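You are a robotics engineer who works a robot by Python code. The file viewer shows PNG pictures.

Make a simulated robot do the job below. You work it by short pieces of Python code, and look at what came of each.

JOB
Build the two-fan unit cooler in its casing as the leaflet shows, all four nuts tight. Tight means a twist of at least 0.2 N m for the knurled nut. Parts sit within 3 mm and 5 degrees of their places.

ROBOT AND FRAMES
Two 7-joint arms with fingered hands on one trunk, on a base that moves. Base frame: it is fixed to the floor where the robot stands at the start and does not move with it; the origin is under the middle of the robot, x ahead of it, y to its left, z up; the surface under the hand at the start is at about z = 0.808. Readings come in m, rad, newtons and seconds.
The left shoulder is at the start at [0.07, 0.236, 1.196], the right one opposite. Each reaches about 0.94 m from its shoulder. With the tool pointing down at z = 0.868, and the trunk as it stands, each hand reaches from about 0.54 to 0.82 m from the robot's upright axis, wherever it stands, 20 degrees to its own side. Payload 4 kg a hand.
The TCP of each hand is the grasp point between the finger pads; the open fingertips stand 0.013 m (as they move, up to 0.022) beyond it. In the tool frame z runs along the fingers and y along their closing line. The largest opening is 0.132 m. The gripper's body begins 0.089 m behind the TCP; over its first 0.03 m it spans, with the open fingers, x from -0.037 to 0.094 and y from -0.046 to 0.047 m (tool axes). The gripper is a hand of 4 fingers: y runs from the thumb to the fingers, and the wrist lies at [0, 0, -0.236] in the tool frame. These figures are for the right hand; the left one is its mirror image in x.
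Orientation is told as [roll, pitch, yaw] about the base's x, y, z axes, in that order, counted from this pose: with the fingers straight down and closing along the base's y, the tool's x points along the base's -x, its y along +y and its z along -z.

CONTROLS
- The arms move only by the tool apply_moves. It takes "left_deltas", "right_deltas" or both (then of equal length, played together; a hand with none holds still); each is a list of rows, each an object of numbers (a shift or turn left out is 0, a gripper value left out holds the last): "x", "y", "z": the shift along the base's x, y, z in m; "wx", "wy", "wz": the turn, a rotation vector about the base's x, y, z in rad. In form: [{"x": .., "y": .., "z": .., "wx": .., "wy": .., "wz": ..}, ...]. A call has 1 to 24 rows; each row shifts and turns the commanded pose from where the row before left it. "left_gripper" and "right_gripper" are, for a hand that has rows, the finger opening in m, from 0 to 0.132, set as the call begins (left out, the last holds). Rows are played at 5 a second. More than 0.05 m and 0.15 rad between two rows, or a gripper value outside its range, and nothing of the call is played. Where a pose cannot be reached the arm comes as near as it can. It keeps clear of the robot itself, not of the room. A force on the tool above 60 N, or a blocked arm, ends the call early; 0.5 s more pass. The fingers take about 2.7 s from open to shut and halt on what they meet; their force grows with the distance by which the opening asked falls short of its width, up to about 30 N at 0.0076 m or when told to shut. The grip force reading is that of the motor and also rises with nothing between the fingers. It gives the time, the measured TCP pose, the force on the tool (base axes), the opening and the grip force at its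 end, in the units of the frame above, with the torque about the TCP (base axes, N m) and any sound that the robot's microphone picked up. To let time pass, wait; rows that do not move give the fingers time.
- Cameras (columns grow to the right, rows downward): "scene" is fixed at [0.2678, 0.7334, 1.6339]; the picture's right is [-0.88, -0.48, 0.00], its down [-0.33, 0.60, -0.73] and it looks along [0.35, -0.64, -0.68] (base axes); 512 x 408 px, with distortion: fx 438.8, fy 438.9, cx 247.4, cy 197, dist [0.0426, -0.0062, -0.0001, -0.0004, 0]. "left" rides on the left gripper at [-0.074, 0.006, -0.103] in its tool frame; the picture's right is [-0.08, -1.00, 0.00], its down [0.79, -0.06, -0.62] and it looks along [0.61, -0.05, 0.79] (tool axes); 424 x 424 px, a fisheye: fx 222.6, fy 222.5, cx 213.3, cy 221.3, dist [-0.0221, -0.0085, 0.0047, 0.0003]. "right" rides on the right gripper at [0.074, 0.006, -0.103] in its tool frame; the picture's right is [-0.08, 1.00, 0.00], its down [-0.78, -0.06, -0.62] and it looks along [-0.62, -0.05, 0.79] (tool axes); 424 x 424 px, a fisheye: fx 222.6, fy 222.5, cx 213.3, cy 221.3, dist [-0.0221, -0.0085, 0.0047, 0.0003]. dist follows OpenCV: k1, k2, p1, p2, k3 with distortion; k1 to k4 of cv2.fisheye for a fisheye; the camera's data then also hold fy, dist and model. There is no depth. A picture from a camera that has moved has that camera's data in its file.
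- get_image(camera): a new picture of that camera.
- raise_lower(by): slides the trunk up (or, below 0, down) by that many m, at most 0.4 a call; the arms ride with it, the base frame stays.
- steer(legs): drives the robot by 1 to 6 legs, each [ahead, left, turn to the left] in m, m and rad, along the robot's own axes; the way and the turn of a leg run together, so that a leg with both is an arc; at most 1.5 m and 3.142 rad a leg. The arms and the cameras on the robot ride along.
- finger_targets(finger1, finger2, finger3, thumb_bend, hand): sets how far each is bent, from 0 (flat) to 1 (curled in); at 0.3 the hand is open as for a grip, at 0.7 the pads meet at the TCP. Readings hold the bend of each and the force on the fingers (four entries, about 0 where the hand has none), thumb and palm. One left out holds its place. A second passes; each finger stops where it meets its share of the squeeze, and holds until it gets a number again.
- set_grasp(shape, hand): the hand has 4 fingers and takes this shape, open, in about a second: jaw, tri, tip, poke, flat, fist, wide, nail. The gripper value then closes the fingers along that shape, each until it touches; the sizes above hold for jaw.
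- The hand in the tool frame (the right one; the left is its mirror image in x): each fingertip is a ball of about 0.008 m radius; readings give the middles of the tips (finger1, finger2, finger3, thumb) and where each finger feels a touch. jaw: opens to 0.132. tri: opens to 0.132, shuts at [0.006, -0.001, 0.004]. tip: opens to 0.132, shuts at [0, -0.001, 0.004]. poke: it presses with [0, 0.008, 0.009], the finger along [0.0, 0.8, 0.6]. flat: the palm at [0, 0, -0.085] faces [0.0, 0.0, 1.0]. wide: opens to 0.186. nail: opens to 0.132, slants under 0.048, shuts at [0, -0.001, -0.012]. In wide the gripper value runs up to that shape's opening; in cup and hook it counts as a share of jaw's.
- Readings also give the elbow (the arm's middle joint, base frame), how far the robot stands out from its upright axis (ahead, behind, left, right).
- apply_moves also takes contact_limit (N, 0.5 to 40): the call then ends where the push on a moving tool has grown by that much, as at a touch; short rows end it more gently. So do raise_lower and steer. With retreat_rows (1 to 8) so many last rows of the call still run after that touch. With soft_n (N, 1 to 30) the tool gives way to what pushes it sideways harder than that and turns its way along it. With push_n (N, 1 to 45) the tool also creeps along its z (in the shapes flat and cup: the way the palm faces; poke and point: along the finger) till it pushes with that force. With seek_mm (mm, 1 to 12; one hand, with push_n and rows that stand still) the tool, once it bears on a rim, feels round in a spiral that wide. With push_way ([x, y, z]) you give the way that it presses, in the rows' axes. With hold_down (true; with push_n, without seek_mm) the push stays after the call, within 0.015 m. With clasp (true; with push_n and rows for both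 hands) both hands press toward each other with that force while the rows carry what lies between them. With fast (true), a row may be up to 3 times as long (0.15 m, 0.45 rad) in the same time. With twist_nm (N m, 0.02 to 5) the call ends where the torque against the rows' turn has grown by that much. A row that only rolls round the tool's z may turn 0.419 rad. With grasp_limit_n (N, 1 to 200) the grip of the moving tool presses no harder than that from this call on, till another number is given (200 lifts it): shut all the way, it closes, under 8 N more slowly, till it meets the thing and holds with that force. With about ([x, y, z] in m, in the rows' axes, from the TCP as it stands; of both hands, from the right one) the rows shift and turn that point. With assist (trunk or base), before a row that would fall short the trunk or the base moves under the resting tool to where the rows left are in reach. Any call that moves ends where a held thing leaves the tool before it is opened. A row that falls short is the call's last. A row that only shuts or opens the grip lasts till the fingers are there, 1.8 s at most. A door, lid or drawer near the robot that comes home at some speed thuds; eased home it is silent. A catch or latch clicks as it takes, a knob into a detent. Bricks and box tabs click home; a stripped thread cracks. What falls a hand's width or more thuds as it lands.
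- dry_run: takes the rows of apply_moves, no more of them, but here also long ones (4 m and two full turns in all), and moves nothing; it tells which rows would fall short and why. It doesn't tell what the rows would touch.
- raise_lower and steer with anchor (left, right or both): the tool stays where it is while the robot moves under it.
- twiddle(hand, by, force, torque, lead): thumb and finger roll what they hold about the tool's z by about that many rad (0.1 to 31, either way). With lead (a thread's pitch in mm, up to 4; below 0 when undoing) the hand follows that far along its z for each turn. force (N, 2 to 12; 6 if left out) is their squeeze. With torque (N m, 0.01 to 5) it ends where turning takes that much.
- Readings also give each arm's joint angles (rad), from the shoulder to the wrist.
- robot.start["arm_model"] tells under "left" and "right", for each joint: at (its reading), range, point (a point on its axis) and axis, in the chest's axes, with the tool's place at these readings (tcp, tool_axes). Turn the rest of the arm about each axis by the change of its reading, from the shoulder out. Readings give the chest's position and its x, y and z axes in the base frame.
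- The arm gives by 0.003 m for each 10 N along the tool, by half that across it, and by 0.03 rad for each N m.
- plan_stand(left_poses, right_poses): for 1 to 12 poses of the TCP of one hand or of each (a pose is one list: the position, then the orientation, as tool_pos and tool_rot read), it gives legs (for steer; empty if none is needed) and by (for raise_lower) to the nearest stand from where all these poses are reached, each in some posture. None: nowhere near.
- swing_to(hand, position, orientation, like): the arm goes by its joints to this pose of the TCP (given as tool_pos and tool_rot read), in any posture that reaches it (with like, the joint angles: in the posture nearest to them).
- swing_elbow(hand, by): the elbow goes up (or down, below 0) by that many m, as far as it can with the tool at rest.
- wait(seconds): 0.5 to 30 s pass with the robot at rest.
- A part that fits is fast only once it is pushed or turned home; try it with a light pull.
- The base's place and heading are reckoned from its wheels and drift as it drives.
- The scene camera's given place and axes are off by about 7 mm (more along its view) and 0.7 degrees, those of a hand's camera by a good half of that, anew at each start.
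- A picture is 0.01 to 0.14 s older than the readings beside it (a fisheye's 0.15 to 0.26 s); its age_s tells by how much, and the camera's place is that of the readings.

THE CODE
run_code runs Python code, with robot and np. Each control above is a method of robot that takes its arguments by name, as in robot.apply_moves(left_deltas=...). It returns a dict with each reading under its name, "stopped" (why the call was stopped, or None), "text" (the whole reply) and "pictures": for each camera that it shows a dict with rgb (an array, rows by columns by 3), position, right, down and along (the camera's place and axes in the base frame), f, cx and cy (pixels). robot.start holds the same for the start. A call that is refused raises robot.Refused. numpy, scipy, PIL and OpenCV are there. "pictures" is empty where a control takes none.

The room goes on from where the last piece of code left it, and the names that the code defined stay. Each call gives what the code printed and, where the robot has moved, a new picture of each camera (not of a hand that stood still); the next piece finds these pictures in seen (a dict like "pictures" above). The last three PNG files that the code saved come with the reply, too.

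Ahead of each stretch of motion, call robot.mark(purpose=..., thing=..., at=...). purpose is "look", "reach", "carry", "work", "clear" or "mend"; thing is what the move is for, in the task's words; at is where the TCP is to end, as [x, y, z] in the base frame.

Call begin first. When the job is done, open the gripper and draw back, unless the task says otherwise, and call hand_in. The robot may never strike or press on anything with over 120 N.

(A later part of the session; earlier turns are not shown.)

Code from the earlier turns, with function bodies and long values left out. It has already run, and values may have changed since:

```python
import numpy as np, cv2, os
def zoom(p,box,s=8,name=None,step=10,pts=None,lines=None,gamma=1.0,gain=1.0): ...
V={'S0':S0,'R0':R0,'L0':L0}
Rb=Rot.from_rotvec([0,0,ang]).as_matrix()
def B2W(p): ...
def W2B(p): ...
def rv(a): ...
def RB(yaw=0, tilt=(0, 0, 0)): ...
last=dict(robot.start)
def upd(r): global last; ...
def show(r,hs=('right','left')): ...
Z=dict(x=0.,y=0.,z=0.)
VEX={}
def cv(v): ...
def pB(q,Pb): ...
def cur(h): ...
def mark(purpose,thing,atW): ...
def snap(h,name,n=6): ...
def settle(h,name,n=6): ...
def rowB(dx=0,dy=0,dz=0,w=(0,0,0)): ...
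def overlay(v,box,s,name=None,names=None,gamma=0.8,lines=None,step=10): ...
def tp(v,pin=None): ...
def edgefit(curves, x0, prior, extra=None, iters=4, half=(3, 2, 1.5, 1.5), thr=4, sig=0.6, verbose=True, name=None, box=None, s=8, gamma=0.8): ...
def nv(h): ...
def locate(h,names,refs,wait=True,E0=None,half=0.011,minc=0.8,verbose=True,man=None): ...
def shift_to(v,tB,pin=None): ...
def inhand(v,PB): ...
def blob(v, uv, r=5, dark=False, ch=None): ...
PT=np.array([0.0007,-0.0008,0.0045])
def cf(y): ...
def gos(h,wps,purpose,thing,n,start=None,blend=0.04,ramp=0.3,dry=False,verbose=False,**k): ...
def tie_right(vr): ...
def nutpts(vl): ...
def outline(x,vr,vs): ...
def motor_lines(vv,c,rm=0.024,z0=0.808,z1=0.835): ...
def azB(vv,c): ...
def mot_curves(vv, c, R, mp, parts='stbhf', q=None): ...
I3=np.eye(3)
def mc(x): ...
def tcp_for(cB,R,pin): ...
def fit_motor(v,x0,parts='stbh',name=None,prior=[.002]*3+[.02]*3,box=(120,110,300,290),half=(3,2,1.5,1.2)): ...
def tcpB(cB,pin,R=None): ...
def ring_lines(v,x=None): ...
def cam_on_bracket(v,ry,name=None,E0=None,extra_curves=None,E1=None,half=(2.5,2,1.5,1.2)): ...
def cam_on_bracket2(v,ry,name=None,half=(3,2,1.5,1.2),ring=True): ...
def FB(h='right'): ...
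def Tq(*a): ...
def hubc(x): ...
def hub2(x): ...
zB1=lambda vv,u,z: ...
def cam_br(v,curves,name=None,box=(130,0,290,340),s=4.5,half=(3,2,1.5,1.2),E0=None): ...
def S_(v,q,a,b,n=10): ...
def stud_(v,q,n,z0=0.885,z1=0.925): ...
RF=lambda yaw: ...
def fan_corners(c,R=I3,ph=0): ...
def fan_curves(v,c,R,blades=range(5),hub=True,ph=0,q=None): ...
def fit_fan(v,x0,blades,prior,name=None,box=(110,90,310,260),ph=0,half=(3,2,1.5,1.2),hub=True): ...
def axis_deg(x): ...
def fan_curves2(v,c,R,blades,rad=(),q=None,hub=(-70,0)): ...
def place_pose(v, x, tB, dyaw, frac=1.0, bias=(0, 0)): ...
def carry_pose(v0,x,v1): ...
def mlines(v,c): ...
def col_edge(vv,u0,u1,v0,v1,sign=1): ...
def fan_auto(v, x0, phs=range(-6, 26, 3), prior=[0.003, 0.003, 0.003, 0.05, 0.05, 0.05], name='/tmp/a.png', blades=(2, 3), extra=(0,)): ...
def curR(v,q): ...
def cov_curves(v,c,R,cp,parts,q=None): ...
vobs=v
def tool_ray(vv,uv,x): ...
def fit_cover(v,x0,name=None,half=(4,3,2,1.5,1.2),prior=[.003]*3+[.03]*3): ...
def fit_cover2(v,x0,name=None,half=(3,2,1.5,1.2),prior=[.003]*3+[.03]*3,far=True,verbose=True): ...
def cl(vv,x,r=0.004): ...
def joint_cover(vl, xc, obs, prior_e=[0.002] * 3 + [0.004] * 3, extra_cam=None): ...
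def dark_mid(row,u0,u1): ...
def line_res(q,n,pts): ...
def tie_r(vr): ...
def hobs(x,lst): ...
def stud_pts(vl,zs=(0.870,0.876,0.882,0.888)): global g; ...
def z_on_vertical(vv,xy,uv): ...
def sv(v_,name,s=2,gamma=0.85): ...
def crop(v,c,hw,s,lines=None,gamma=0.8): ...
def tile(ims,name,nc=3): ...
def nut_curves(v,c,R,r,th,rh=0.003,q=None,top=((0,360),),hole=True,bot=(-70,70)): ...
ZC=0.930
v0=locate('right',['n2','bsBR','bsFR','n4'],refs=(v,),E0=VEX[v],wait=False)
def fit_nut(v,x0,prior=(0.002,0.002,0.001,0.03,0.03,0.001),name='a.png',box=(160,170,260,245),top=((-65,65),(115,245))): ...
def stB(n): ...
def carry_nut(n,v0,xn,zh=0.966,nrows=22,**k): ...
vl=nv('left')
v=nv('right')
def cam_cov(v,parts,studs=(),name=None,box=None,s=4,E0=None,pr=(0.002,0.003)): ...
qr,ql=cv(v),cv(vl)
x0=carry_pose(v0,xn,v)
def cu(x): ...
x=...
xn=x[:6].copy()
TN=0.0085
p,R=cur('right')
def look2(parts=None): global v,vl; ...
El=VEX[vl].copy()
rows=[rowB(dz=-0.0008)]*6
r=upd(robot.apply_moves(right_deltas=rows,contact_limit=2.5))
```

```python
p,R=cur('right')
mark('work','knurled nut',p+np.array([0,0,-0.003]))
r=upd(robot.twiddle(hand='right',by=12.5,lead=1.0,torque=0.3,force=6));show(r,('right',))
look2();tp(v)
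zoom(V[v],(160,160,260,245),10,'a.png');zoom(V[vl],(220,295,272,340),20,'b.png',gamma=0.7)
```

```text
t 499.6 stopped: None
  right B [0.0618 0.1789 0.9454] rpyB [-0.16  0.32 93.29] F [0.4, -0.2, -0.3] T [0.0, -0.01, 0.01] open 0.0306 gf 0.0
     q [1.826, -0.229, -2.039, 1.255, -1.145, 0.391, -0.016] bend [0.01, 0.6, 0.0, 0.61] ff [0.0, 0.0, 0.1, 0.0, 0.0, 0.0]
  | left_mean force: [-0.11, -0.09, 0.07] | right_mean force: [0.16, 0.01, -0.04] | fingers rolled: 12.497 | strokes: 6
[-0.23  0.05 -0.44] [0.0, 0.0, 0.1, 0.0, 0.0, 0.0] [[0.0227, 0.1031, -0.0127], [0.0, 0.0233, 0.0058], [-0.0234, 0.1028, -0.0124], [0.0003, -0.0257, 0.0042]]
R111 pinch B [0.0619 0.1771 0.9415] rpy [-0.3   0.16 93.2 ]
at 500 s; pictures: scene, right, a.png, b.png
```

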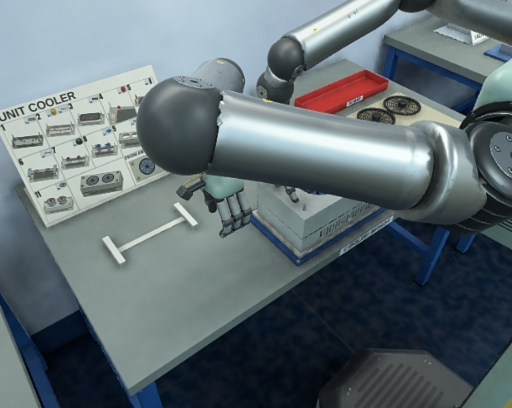

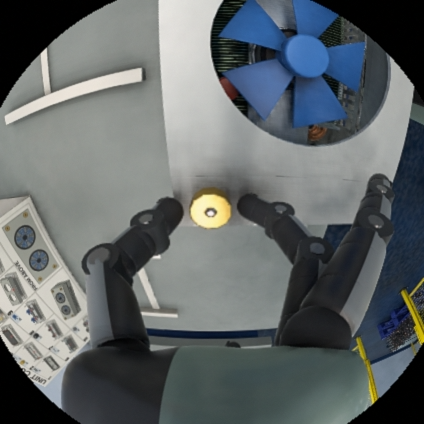

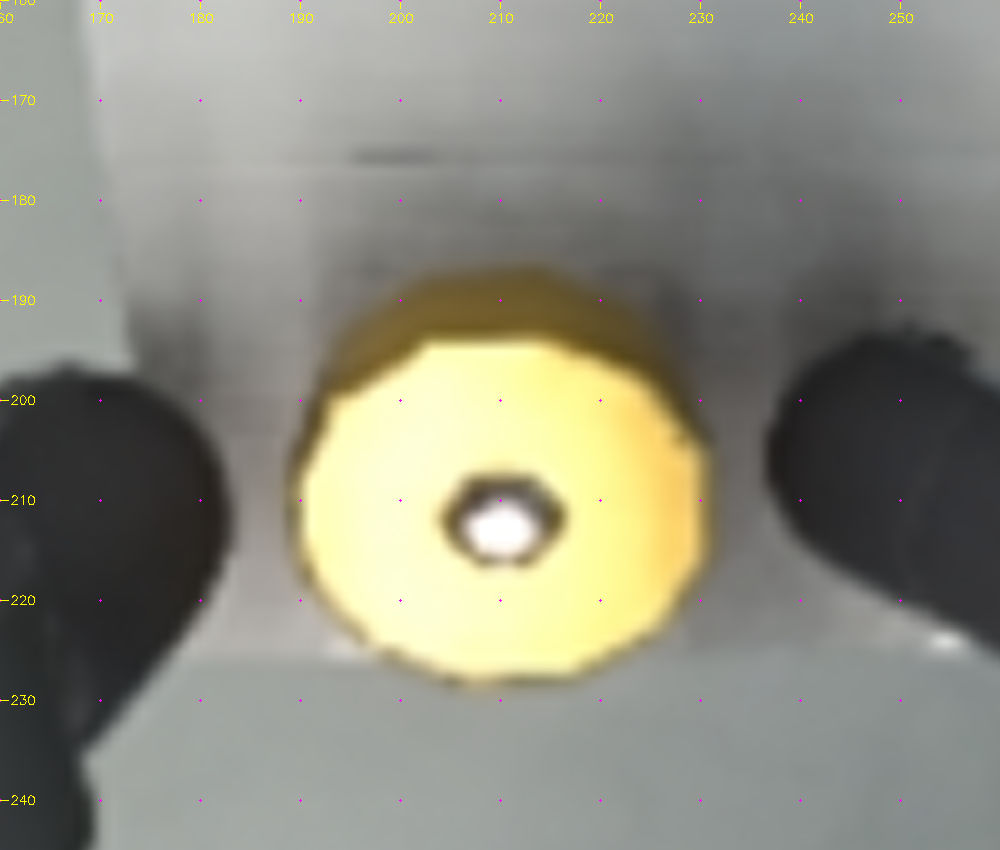

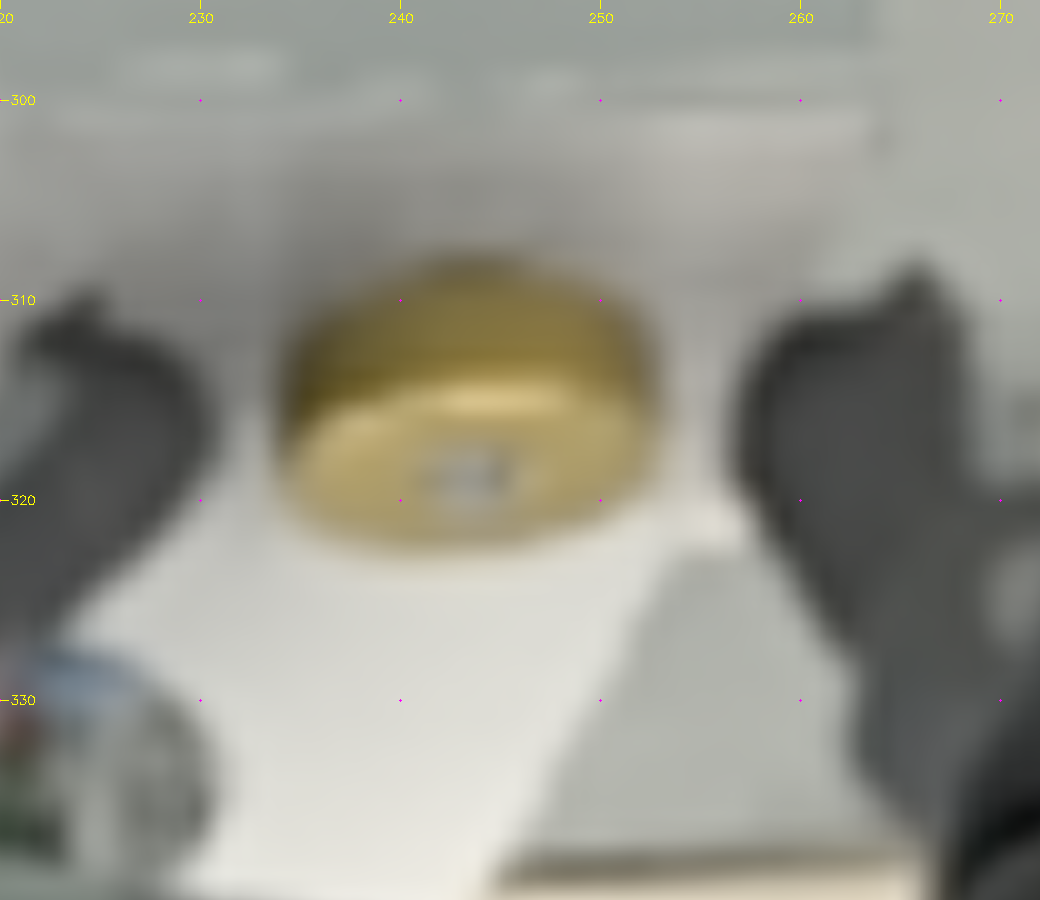

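```python
vA=vl
r=upd(robot.twiddle(hand='right',by=19,lead=1.0,torque=0.3,force=6));show(r,('right',));print(r['text'][-700:])
look2();tp(v)
zoom(V[v],(160,160,260,245),10,'a.png');zoom(V[vl],(220,295,272,340),20,'b.png',gamma=0.7)
```

```text
t 574.5 stopped: it turns too hard, or the strokes slip, at about 0.21 N m
  right B [0.0589 0.1773 0.9425] rpyB [-0.2   0.68 44.35] F [-0.3, 0.3, -0.7] T [-0.01, -0.01, 0.0] open 0.0267 gf 0.0
     q [1.611, -0.188, -1.714, 1.124, -1.461, 0.101, 0.644] bend [0.25, 0.63, 0.25, 0.62] ff [0.0, 0.5, 0.0, 0.1, 0.3, 0.0]
  | left_mean force: [-0.07, -0.07, -0.04] | right_mean force: [-0.34, 0.06, 0.4] | right_touch: [-, [-0.0015, 0.0128, 0.0059], -, -] | fingers rolled: 12.723 | strokes: 9 | stopped: it turns too hard, or the strokes slip, at about 0.21 N m
right_finger forces: [0.0, 0.5, 0.0, 0.1, 0.3, 0.0]
right_fingertips: [[0.0229, 0.0797, 0.003], [0.0003, 0.0198, 0.0046], [-0.0236, 0.0786, 0.0027], [0.0008, -0.0212, 0.0025]]
right_touch: [-, [-0.0015, 0.0128, 0.0059], -, -]
right_joint angles: [1.611, -0.188, -1.714, 1.124, -1.461, 0.101, 0.644]
right_elbow: [0.4191, -0.2184, 1.2871]
trunk travel left (down, up): [-0.762, 0.178]
robot x, y, heading: [0.0831, 0.0406, -0.315]
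stands out: [0.569, 0.288, 0.58, 0.301]
chest position: [0.0872, 0.0439, 1.2808]
chest axes: [[0.9498, -0.313, -0.0038], [0.313, 0.9498, -0.0019], [0.0042, 0.0006, 1.0]]
fingers rolled: 12.723
strokes: 9
stopped: it turns too hard, or the strokes slip, at about 0.21 N m
[-0.17  0.43 -0.51] [0.0, 0.4, 0.0, 0.0, 0.2, 0.0] [[0.0229, 0.0797, 0.003], [0.0003, 0.0198, 0.0046], [-0.0236, 0.0786, 0.0027], [0.0008, -0.0212, 0.0025]]
R112 pinch B [0.0582 0.1749 0.9387] rpy [-0.16  0.46 44.26]
at 575 s; pictures: scene, right, a.png, b.png
```

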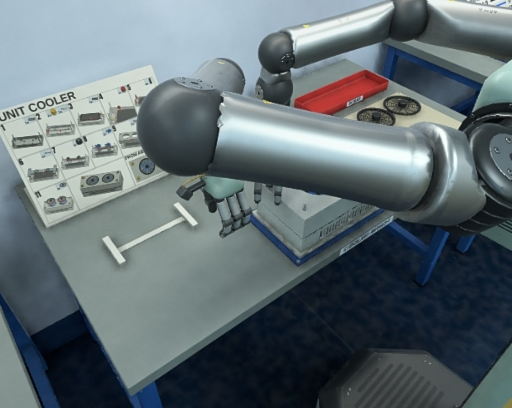

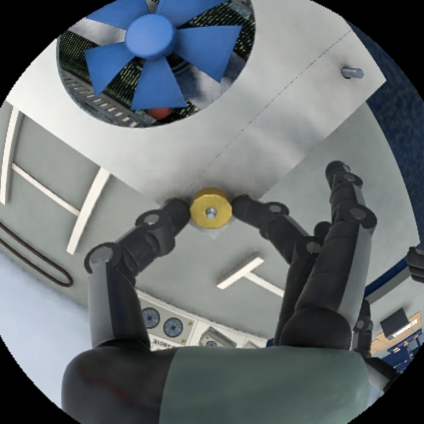

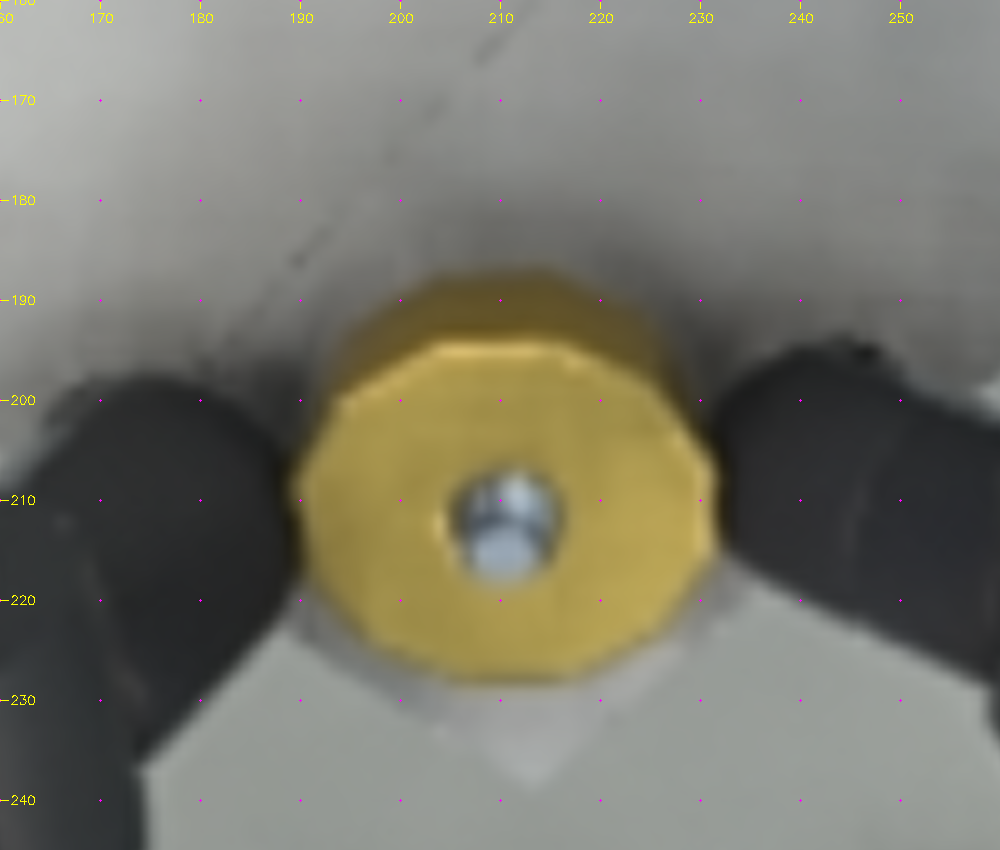

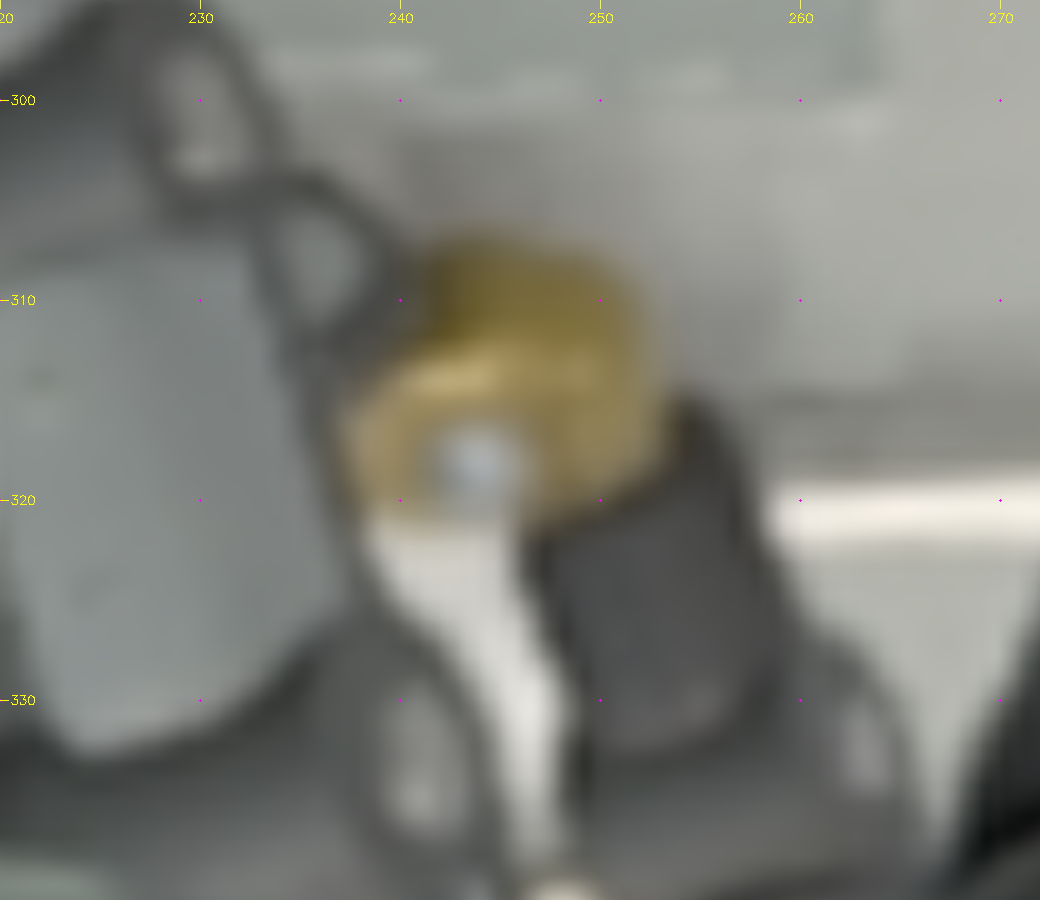

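```python
r=upd(robot.apply_moves(right_deltas=[Z]*5,right_gripper=0.0,grasp_limit_n=24));show(r,('right',));print(FB())
look2()
zoom(V[v],(160,160,260,245),10,'a.png')
```

```text
t 576.5 stopped: None
  right B [0.0599 0.1774 0.9426] rpyB [-0.23  0.61 44.55] F [-0.2, -0.5, -0.8] T [0.02, 0.0, 0.06] open 0.0217 gf 23.6
     q [1.611, -0.188, -1.714, 1.124, -1.459, 0.101, 0.642] bend [0.16, 0.65, 0.16, 0.64] ff [0.1, 21.2, 0.1, 0.0, 21.6, 0.1]
  | left_mean force: [0.05, 0.01, -0.06] | right_mean force: [-0.24, 0.09, 0.59] | right_touch: [-, [-0.0002, 0.0136, 0.004], -, [0.0007, -0.0122, 0.0032]] | right joints allow a turn about the tool's z of: [2.269, -4.014]
[-0.26 -0.02  0.59]
[-0.33 -0.18 -0.28] [0.0, 21.2, 0.1, 0.0, 21.7, 0.0] [[0.0227, 0.0829, 0.0017], [-0.0005, 0.0174, 0.0043], [-0.0231, 0.0826, 0.003], [0.0007, -0.0183, 0.0029]]
at 577 s; pictures: scene, right, a.png
```

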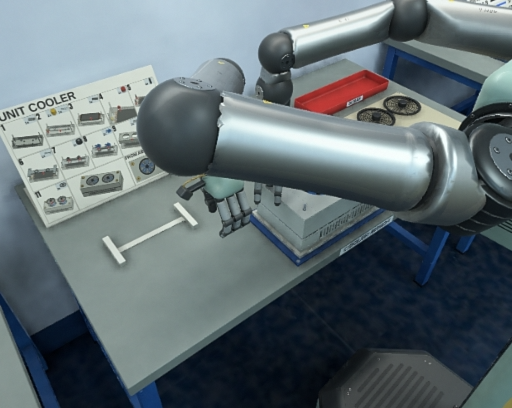

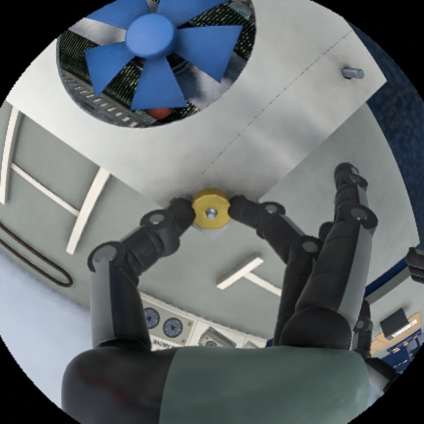

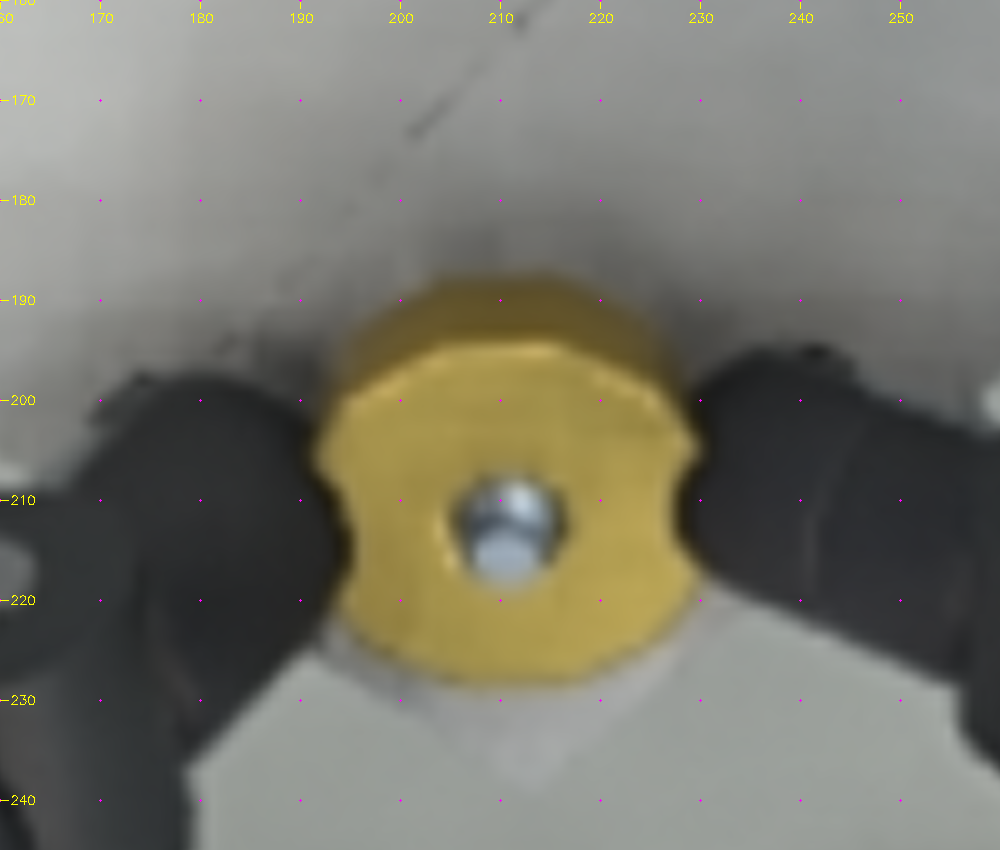

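```python
T0=np.array(last['right_torque']);print(T0)
vB=v
r=upd(robot.apply_moves(right_deltas=[rowB(w=(0,0,-0.04))]*20,twist_nm=0.3));show(r,('right',))
look2();print(last['right_torque'],last.get('right_touch'))
zoom(V[v],(160,160,260,245),10,'a.png')
```

```text
[0.05 0.05 0.05]
t 583.2 stopped: stopped in row 18 (right hand): the torque grew by the amount asked; the commanded pose is now the measured one
  right B [0.0593 0.1769 0.9421] rpyB [-0.21  0.86  7.18] F [0.6, -0.7, -0.6] T [0.03, 0.01, 0.35] open 0.022 gf 24.3
     q [1.731, -0.206, -1.916, 1.192, -1.276, 0.297, 1.391] bend [0.26, 0.65, 0.26, 0.64] ff [0.0, 24.4, 0.0, 0.0, 25.5, 0.0]
  | right_touch: [-, [-0.0011, 0.0137, 0.0042], -, [0.0021, -0.0125, 0.003]] | right joints allow a turn about the tool's z of: [1.571, -2.793] | stopped in row 18 (right hand): the torque grew by the amount asked; the commanded pose is now the measured one
[ 0.71 -0.89  0.29] [0.0, 24.6, 0.0, 0.1, 25.1, 0.0] [[0.0236, 0.0771, 0.004], [-0.0005, 0.0174, 0.0043], [-0.023, 0.0782, 0.003], [0.0, -0.0184, 0.0025]]
[0.02, 0.03, 0.35] [None, [-0.0015, 0.0129, 0.0033], None, [0.0028, -0.0119, 0.003]]
at 584 s; pictures: scene, right, a.png
```

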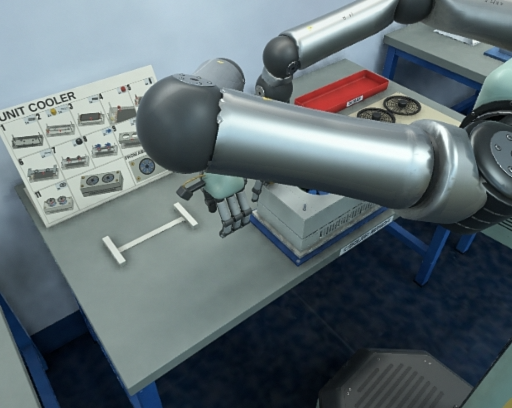

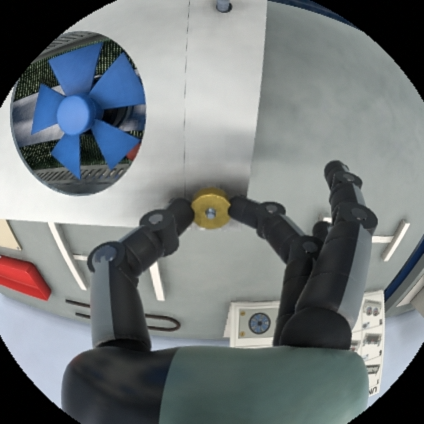

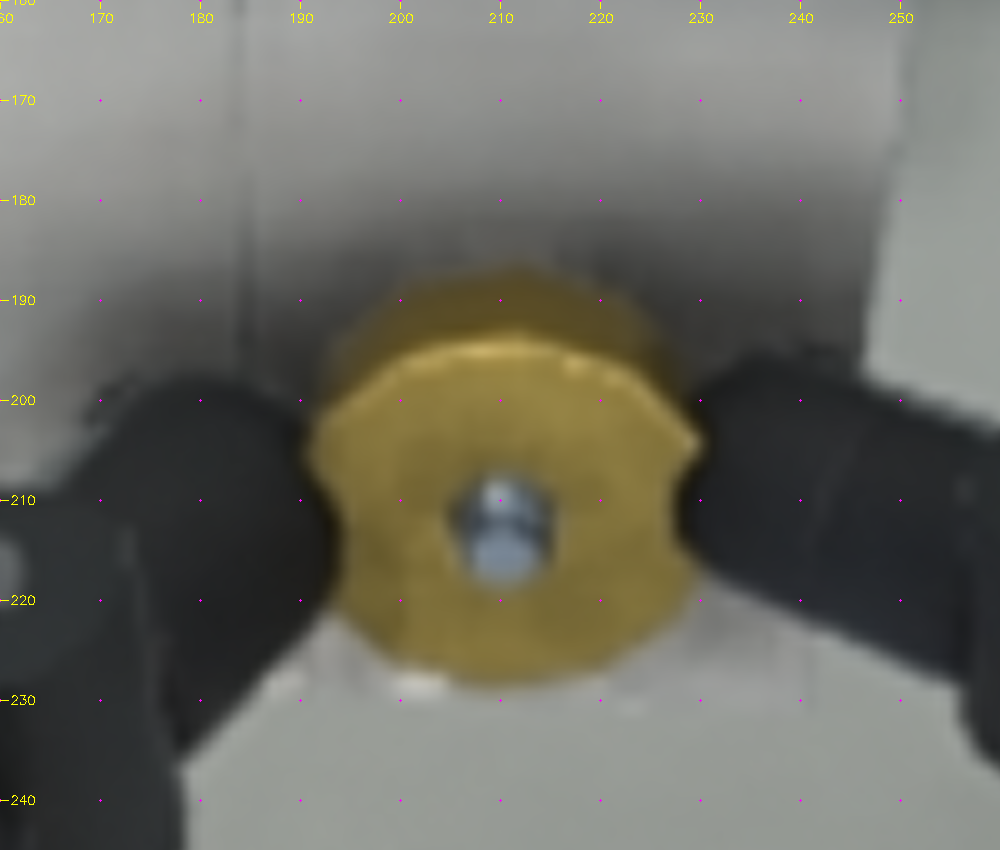

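```python
def release(op=0.038,purpose='clear',thing='knurled nut'):
    p,R=cur('right');mark(purpose,thing,p+np.array([0,0,0.03]))
    r=upd(robot.apply_moves(right_deltas=[Z]*3,right_gripper=op));show(r,('right',))
def to_nut(c,yaw=90,n=24,zh=0.842,**k):
    p,R=cur('right');b=W2B(p);Rn=RB(yaw)
    m=[c[0]+(b[0]-c[0])*0.2,max(c[1]+0.03,-0.33),0.985]
    if m[0]<-0.03: m[0]=-0.03
    wps=[(p+np.array([0,0,0.045]),R),tcpB(m,PT,Rn),tcpB([c[0],c[1],0.89],PT,Rn),tcpB([c[0],c[1],zh],PT,Rn)]
    return gos('right',wps,'reach','knurled nut',n,blend=0.035,**k)
c=np.array([0.137,-0.293,0.82])
rows=to_nut(c,dry=True,verbose=True)
```

```text
(24, np.float64(0.0339), np.float64(0.111))
[[ 0.059  0.177  0.946]
 [ 0.059  0.177  0.957]
 [ 0.06   0.173  0.971]
 [ 0.061  0.162  0.982]
 [ 0.065  0.138  0.987]
 [ 0.069  0.107  0.988]
 [ 0.074  0.074  0.988]
 [ 0.078  0.04   0.988]
 [ 0.083  0.007  0.988]
 [ 0.088 -0.027  0.988]
 [ 0.092 -0.061  0.988]
 [ 0.097 -0.094  0.989]
 [ 0.102 -0.128  0.989]
 [ 0.107 -0.161  0.989]
 [ 0.111 -0.195  0.989]
 [ 0.116 -0.228  0.989]
 [ 0.121 -0.256  0.981]
 [ 0.126 -0.272  0.958]
 [ 0.131 -0.282  0.928]
 [ 0.134 -0.288  0.901]
 [ 0.136 -0.292  0.879]
 [ 0.136 -0.292  0.861]
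 [ 0.136 -0.292  0.85 ]
 [ 0.136 -0.292  0.847]]
every row is in reach
right fingertips at the last pose, as now bent (base frame): [[0.407, -0.455, 0.843], [0.472, -0.46, 0.843], [0.427, -0.413, 0.845], [0.505, -0.475, 0.844]]
at 584 s; pictures: scene
```

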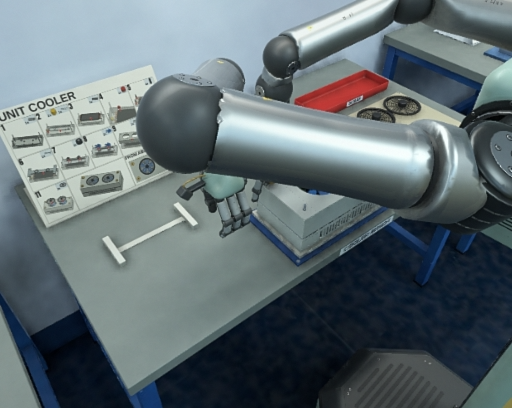

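```python
release()
if max(last['right_finger forces'])<1.5:
    r=to_nut(c)
    v=locate('right',['n2','n3','g1','g2','bdFL','bdBL','bsBR','bsFR'],refs=('R71','R72','R77',vobs,'R105'),E0=VEX['R71'])
    overlay(v,(0,0,424,424),2.2,'a.png',names=['n2','n3','n4','g1','g2','bdFL','bdBL','bsBR','bsFR'])
    vl=nv('left');snap('left',vl);VEX[vl]=El.copy();zoom(V[vl],(220,295,272,340),20,'b.png',gamma=0.7)
```

```text
t 585.4 stopped: None
  right B [0.0605 0.1781 0.9431] rpyB [-0.21  0.75  6.59] F [-0.4, 0.2, -0.1] T [-0.01, 0.07, 0.04] open 0.0408 gf 0.0
     q [1.731, -0.206, -1.916, 1.19, -1.278, 0.295, 1.4] bend [0.02, 0.58, 0.01, 0.58] ff [0.0, 0.0, 0.0, 0.0, 0.1, 0.0]
  | left_mean force: [-0.16, 0.26, 0.0] | right_mean force: [0.06, -0.01, 0.28] | right joints allow a turn about the tool's z of: [1.571, -2.793]
(24, np.float64(0.034), np.float64(0.111))
t 591.1 stopped: None
  right B [ 0.1352 -0.293   0.847 ] rpyB [ 0.11 -0.1  90.09] F [0.7, -0.2, -1.0] T [0.02, -0.01, 0.02] open 0.0405 gf 0.0
     q [1.684, 0.84, -2.171, 1.541, -1.056, 0.089, -0.766] bend [0.01, 0.58, 0.02, 0.58] ff [0.1, 0.0, 0.0, 0.0, 0.1, 0.1]
  | right joints allow a turn about the tool's z of: [3.84, -2.269]
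R115 pnp [-1.9  1.  -0.6 -2.9 -0.4 -1.4] sd [0.7 0.6 0.6 2.8 2.2 2. ] res [[0.1, 0.4], [-0.1, 0.5], [0.0, -1.1]]
  used ['bdFL', 'bdBL', 'bsBR']
R115 pinch B [ 0.1339 -0.2937  0.8417] rpy [ 0.05  0.05 90.01]
at 592 s; pictures: scene, right, a.png, b.png
```

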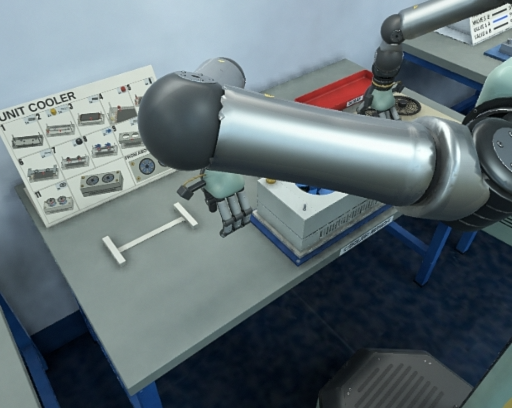

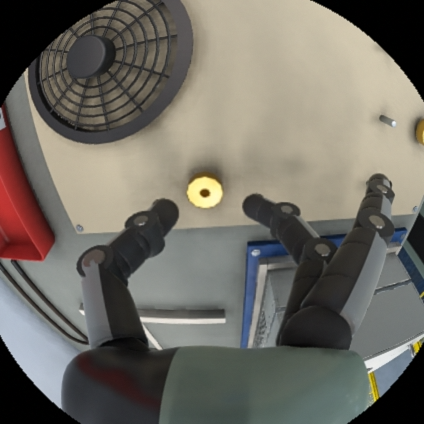

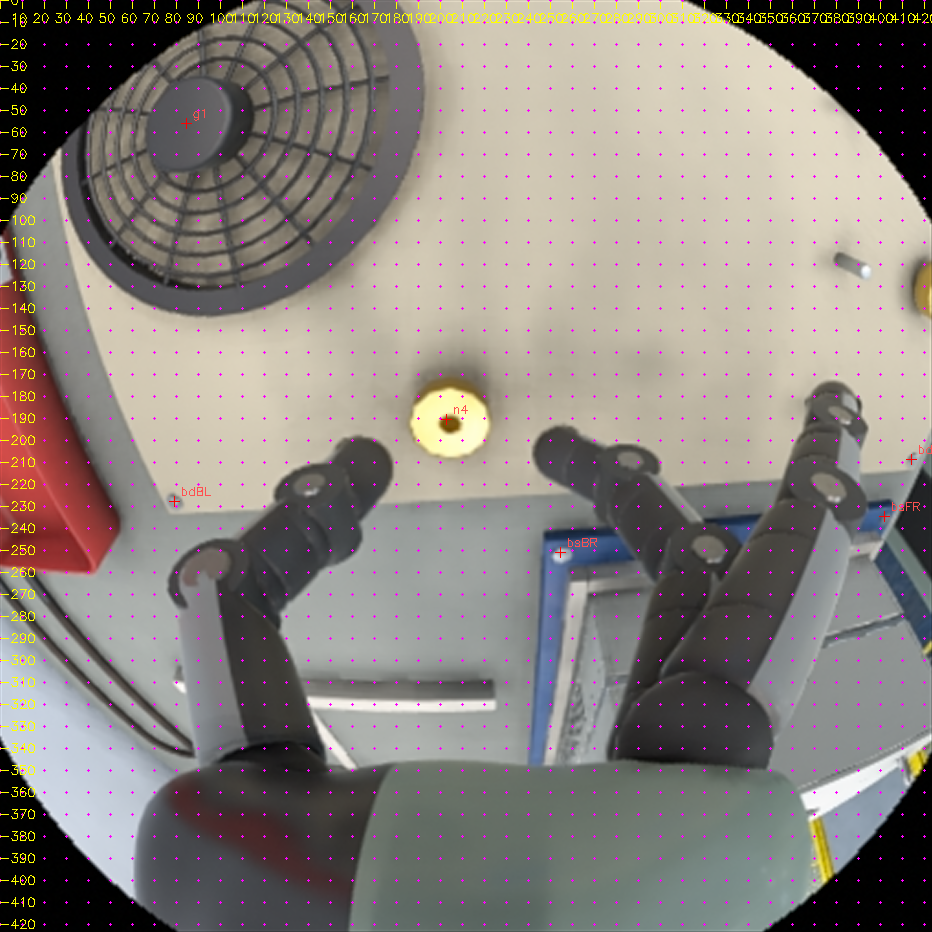

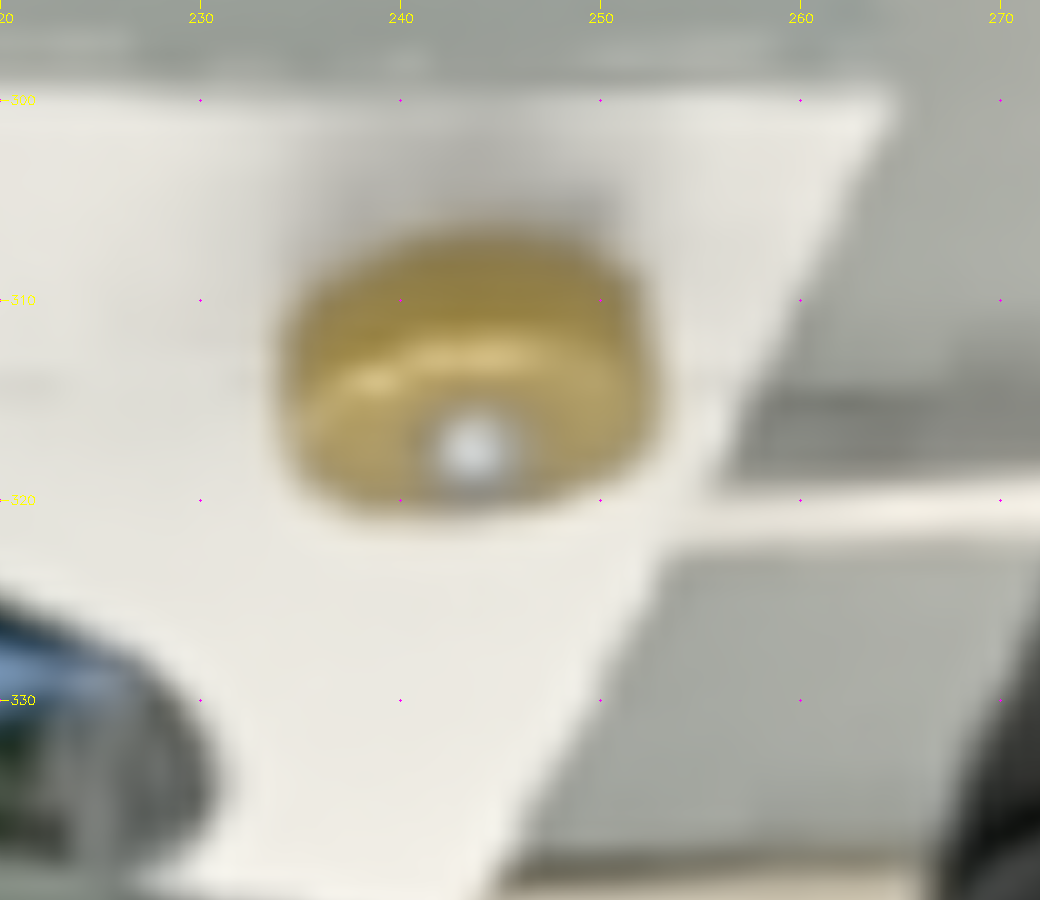

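```python
PIN_N=np.array([-0.0008,-0.0005,0.0013])
def nut_on_board(v,c0,name='a.png'):
    q_=cv(v)
    x=edgefit(lambda x:nut_curves(v,np.array([x[0],x[1],0.819]),I3,0.0125,TN,0.0034,q=q_,bot=(-50,50)),[c0[0],c0[1]],[0.003,0.003],half=(4,2.5,1.5,1.2),name=name,box={v:(150,150,270,240)},s=8)
    return np.array([x[0],x[1],0.819])
def down_to_nut(v,cn):
    d=shift_to(v,cn,PIN_N);print('shift',d.round(4))
    assert np.hypot(d[0],d[1])<0.007 and -0.03<d[2]<-0.02
    rows=[rowB(d[0]*0.6,d[1]*0.6,-0.005),rowB(d[0]*0.4,d[1]*0.4,-0.005),rowB(dz=-0.005),rowB(dz=-0.004)];rem=d[2]+0.019
    rows+=[rowB(dz=rem*0.45),rowB(dz=rem*0.33),rowB(dz=rem*0.22)]
    r=upd(robot.apply_moves(right_deltas=rows,contact_limit=2));show(r,('right',))
cn=nut_on_board(v,c);print(cn)
down_to_nut(v,cn)
v=locate('right',['g1','bdFL','bdBL','bsBR','bsFR'],refs=(v,),E0=VEX[v]);print(FB(),last['right_finger forces'])
cn2=nut_on_board(v,cn,'b.png');print(inhand(v,cn2))
```

```text
x [ 138.  -291.5] sd [0.1 0.1]
 per curve (n,mean,rms) [(36, -0.01, 0.26), (16, -0.05, 0.19), (13, 0.17, 0.42)]
[ 0.138  -0.2915  0.819 ]
shift [ 0.0044  0.0008 -0.0259]
t 593.7 stopped: stopped in row 7 (right hand): the force on the tool changed by as much as was asked; the commanded pose now lies on the row's line, as far along as the tool got
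  right B [ 0.1395 -0.2931  0.8215] rpyB [ 0.07 -0.04 90.13] F [0.1, -0.5, 0.0] T [-0.01, -0.01, 0.01] open 0.0307 gf 10.1
     q [1.627, 0.81, -2.171, 1.484, -1.012, 0.084, -0.782] bend [0.07, 0.66, 0.07, 0.6] ff [0.0, 3.6, 0.0, 0.1, 3.7, 0.0]
  | right_touch: [-, [-0.0001, 0.0108, 0.0017], -, [0.0003, -0.0146, 0.0006]] | right joints allow a turn about the tool's z of: [4.014, -2.269] | stopped in row 7 (right hand): the force on the tool changed by as much as was asked; the commanded pose now lies on the row's line, as far along as the tool got
few points {'bdBL': (np.float64(71.3165355643909), np.float64(243.40666019821208)), 'bsBR': (np.float64(263.2255576223572), np.float64(270.4922098118867))}
[ 0.26 -0.32  0.3 ] [0.0, 0.1, 0.0, 0.0, 0.1, 0.0]
x [ 139.1 -292.6] sd [0.1 0.1]
 per curve (n,mean,rms) [(36, -0.03, 0.24), (16, 0.07, 0.22), (14, 0.25, 0.35)]
[-0.0005 -0.0016  0.0023]
at 594 s; pictures: scene, right, a.png, b.png
```

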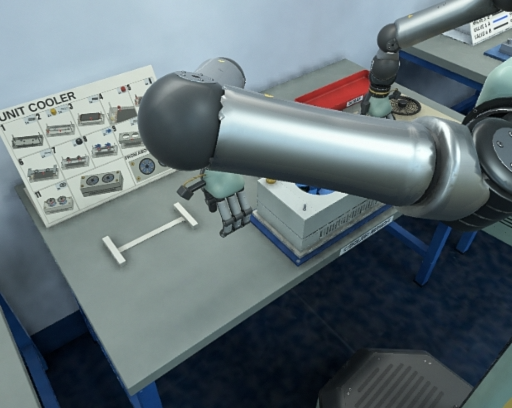

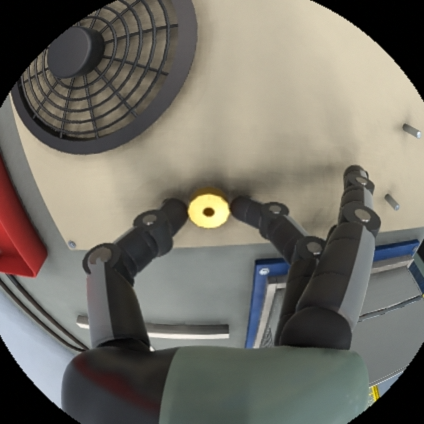

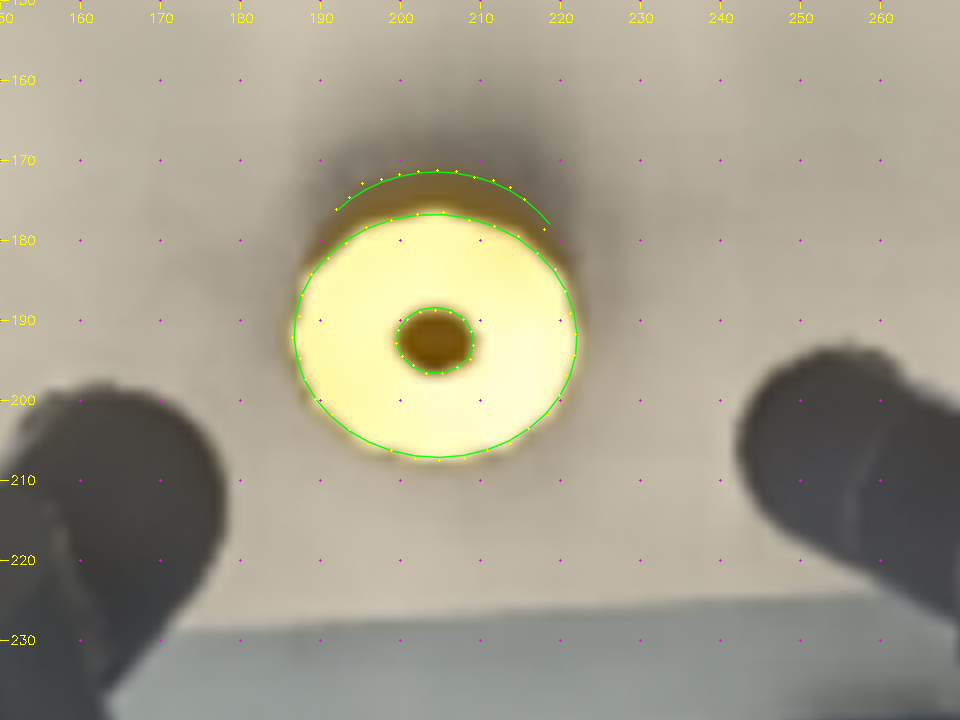

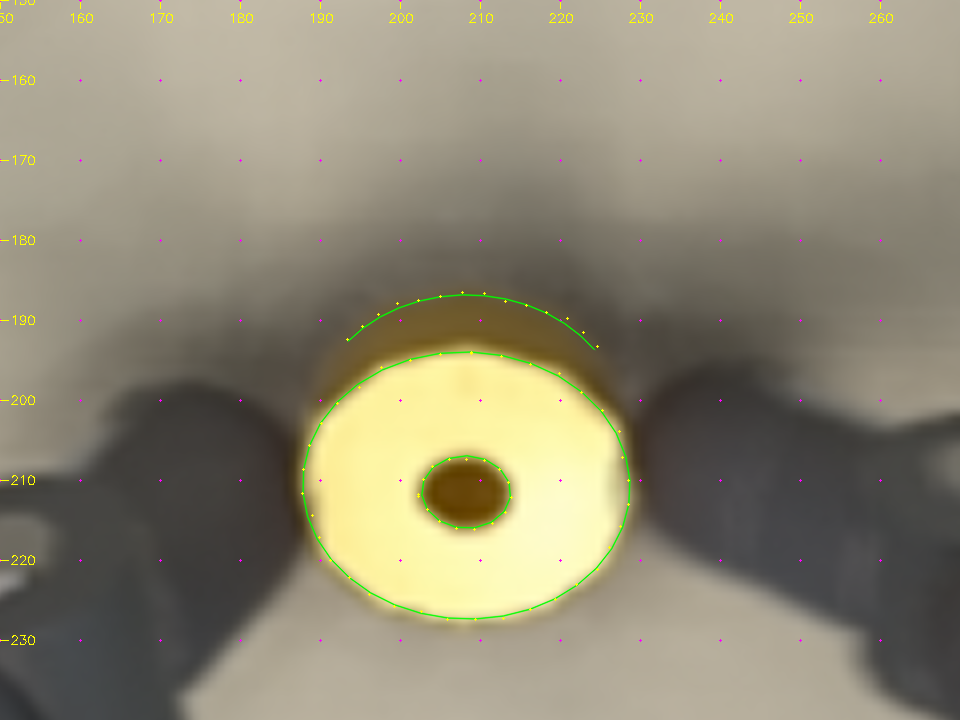

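```python
def pinch_nut(vp,cn):
    r=upd(robot.apply_moves(right_deltas=[Z]*5,right_gripper=0.0,grasp_limit_n=7));show(r,('right',))
    v0=nv('right');snap('right',v0);VEX[v0]=VEX[vp].copy()
    xn=fit_nut(v0,np.r_[cn,0,0,0],prior=(0.002,0.002,0.0005,0.02,0.02,0.001));return v0,xn
v0,xn=pinch_nut(v,cn2)
rows=carry_nut('BR',v0,xn,nrows=13,dry=True,verbose=True)
```

```text
t 596.1 stopped: None
  right B [ 0.1401 -0.2917  0.8227] rpyB [ 0.14 -0.12 90.09] F [0.5, 0.3, 1.4] T [-0.02, -0.02, 0.0] open 0.0208 gf 6.9
     q [1.628, 0.81, -2.171, 1.485, -1.012, 0.084, -0.782] bend [0.08, 0.65, 0.08, 0.63] ff [0.1, 6.1, 0.0, 0.0, 7.5, 0.0]
  | left_mean force: [0.16, 0.01, 0.39] | right_mean force: [-0.04, -0.07, 1.71] | right_touch: [-, [0.0, 0.0106, 0.0049], -, [0.0007, -0.0154, 0.006]] | right joints allow a turn about the tool's z of: [4.014, -2.269]
x [ 139.9 -290.9  819.1   -5.8   -4.2   -0. ] sd [ 0.1  0.3  0.4 12.5 15.7  1. ]
 per curve (n,mean,rms) [(13, -0.07, 0.33), (13, -0.1, 0.27), (16, 0.26, 0.3), (14, 0.03, 0.34)]
  nut top [ 0.1399 -0.2909  0.8191] tilt deg [-0.3 -0.2] in hand [-1.  -1.7  2.9]
(13, np.float64(0.0286), np.float64(0.001))
[[ 0.14  -0.292  0.828]
 [ 0.14  -0.291  0.845]
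 [ 0.139 -0.289  0.869]
 [ 0.136 -0.285  0.896]
 [ 0.134 -0.281  0.924]
 [ 0.131 -0.276  0.952]
 [ 0.124 -0.268  0.974]
 [ 0.11  -0.254  0.985]
 [ 0.09  -0.234  0.987]
 [ 0.072 -0.215  0.985]
 [ 0.06  -0.197  0.981]
 [ 0.059 -0.184  0.972]
 [ 0.059 -0.18   0.969]]
every row is in reach
right fingertips at the last pose, as now bent (base frame): [[0.366, -0.315, 0.974], [0.448, -0.326, 0.963], [0.383, -0.272, 0.975], [0.482, -0.341, 0.965]]
at 596 s; pictures: scene, right, a.png
```

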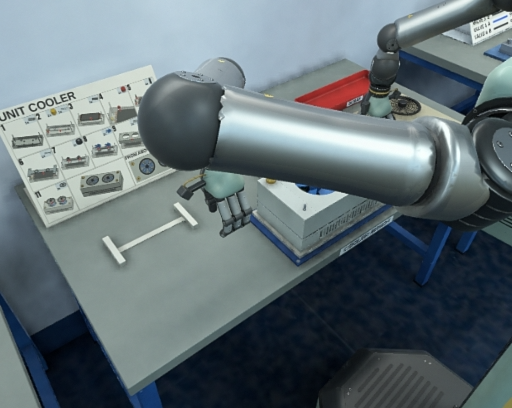

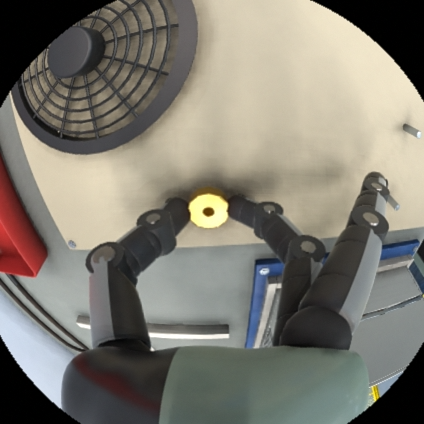

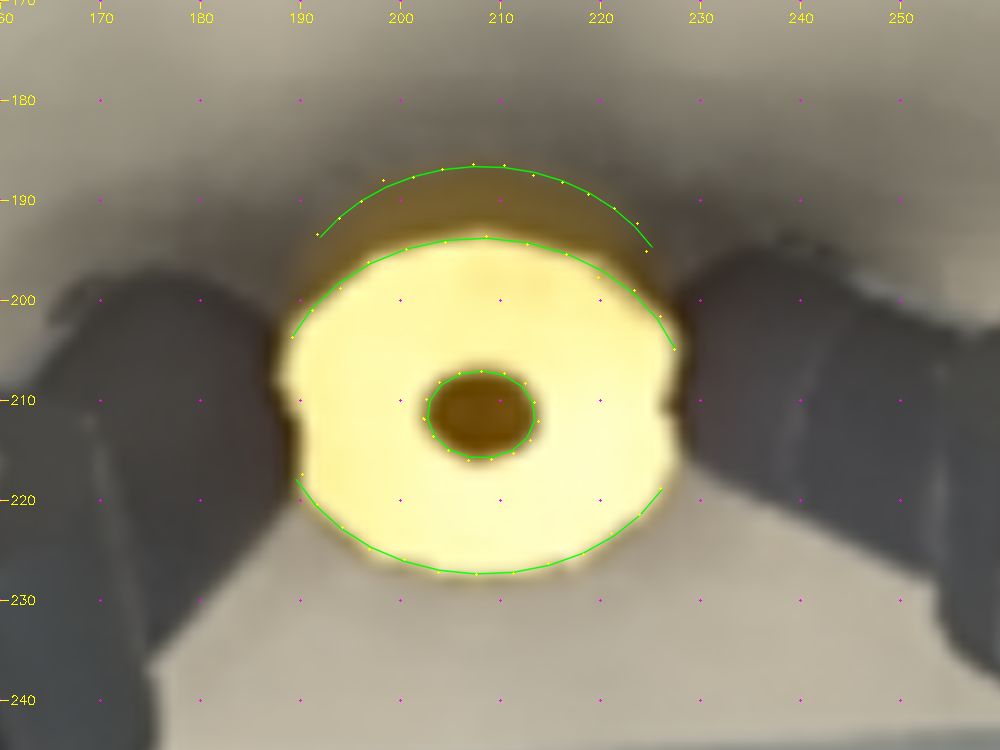

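```python
p,R=cur('right');mark('carry','knurled nut',B2W(stB('BR')+[0,0,0.024]))
r=upd(robot.apply_moves(right_deltas=[rowB(dz=0.004),rowB(dz=0.008)]));show(r,('right',))
v=nv('right');settle('right',v);VEX[v]=VEX[v0].copy()
x1=fit_nut(v,carry_pose(v0,xn,v),prior=(0.002,0.002,0.0005,0.06,0.06,0.001));print(last['right_touch'],last['right_fingertips'],last['right_finger forces'])
```

```text
t 597.0 stopped: None
  right B [ 0.1388 -0.2906  0.8339] rpyB [ 0.15  0.02 90.2 ] F [0.1, -0.1, -0.5] T [0.0, -0.01, 0.01] open 0.0204 gf 7.0
     q [1.649, 0.82, -2.164, 1.504, -1.037, 0.087, -0.777] bend [0.24, 0.65, 0.23, 0.63] ff [0.0, 6.1, 0.1, 0.0, 6.0, 0.1]
  | right_touch: [-, [0.0007, 0.011, 0.005], -, [0.0, -0.0135, 0.003]] | right joints allow a turn about the tool's z of: [4.014, -2.269]
x [ 139.3 -289.8  830.4  -19.4  -21.     1.7] sd [ 0.1  0.3  0.4 14.5 22.   1. ]
 per curve (n,mean,rms) [(13, -0.01, 0.2), (12, -0.08, 0.24), (16, 0.24, 0.31), (14, 0.05, 0.3)]
  nut top [ 0.1393 -0.2898  0.8304] tilt deg [-1.1 -1.2] in hand [-0.9 -2.   2.8]
[None, [-0.0002, 0.0107, 0.0045], None, [0.0003, -0.0128, 0.0019]] [[0.0228, 0.08, 0.0033], [-0.0006, 0.0161, 0.0046], [-0.0227, 0.0802, 0.0023], [0.0003, -0.0203, 0.0039]] [0.1, 6.1, 0.0, 0.0, 6.0, 0.1]
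at 597 s; pictures: scene, right, a.png
```

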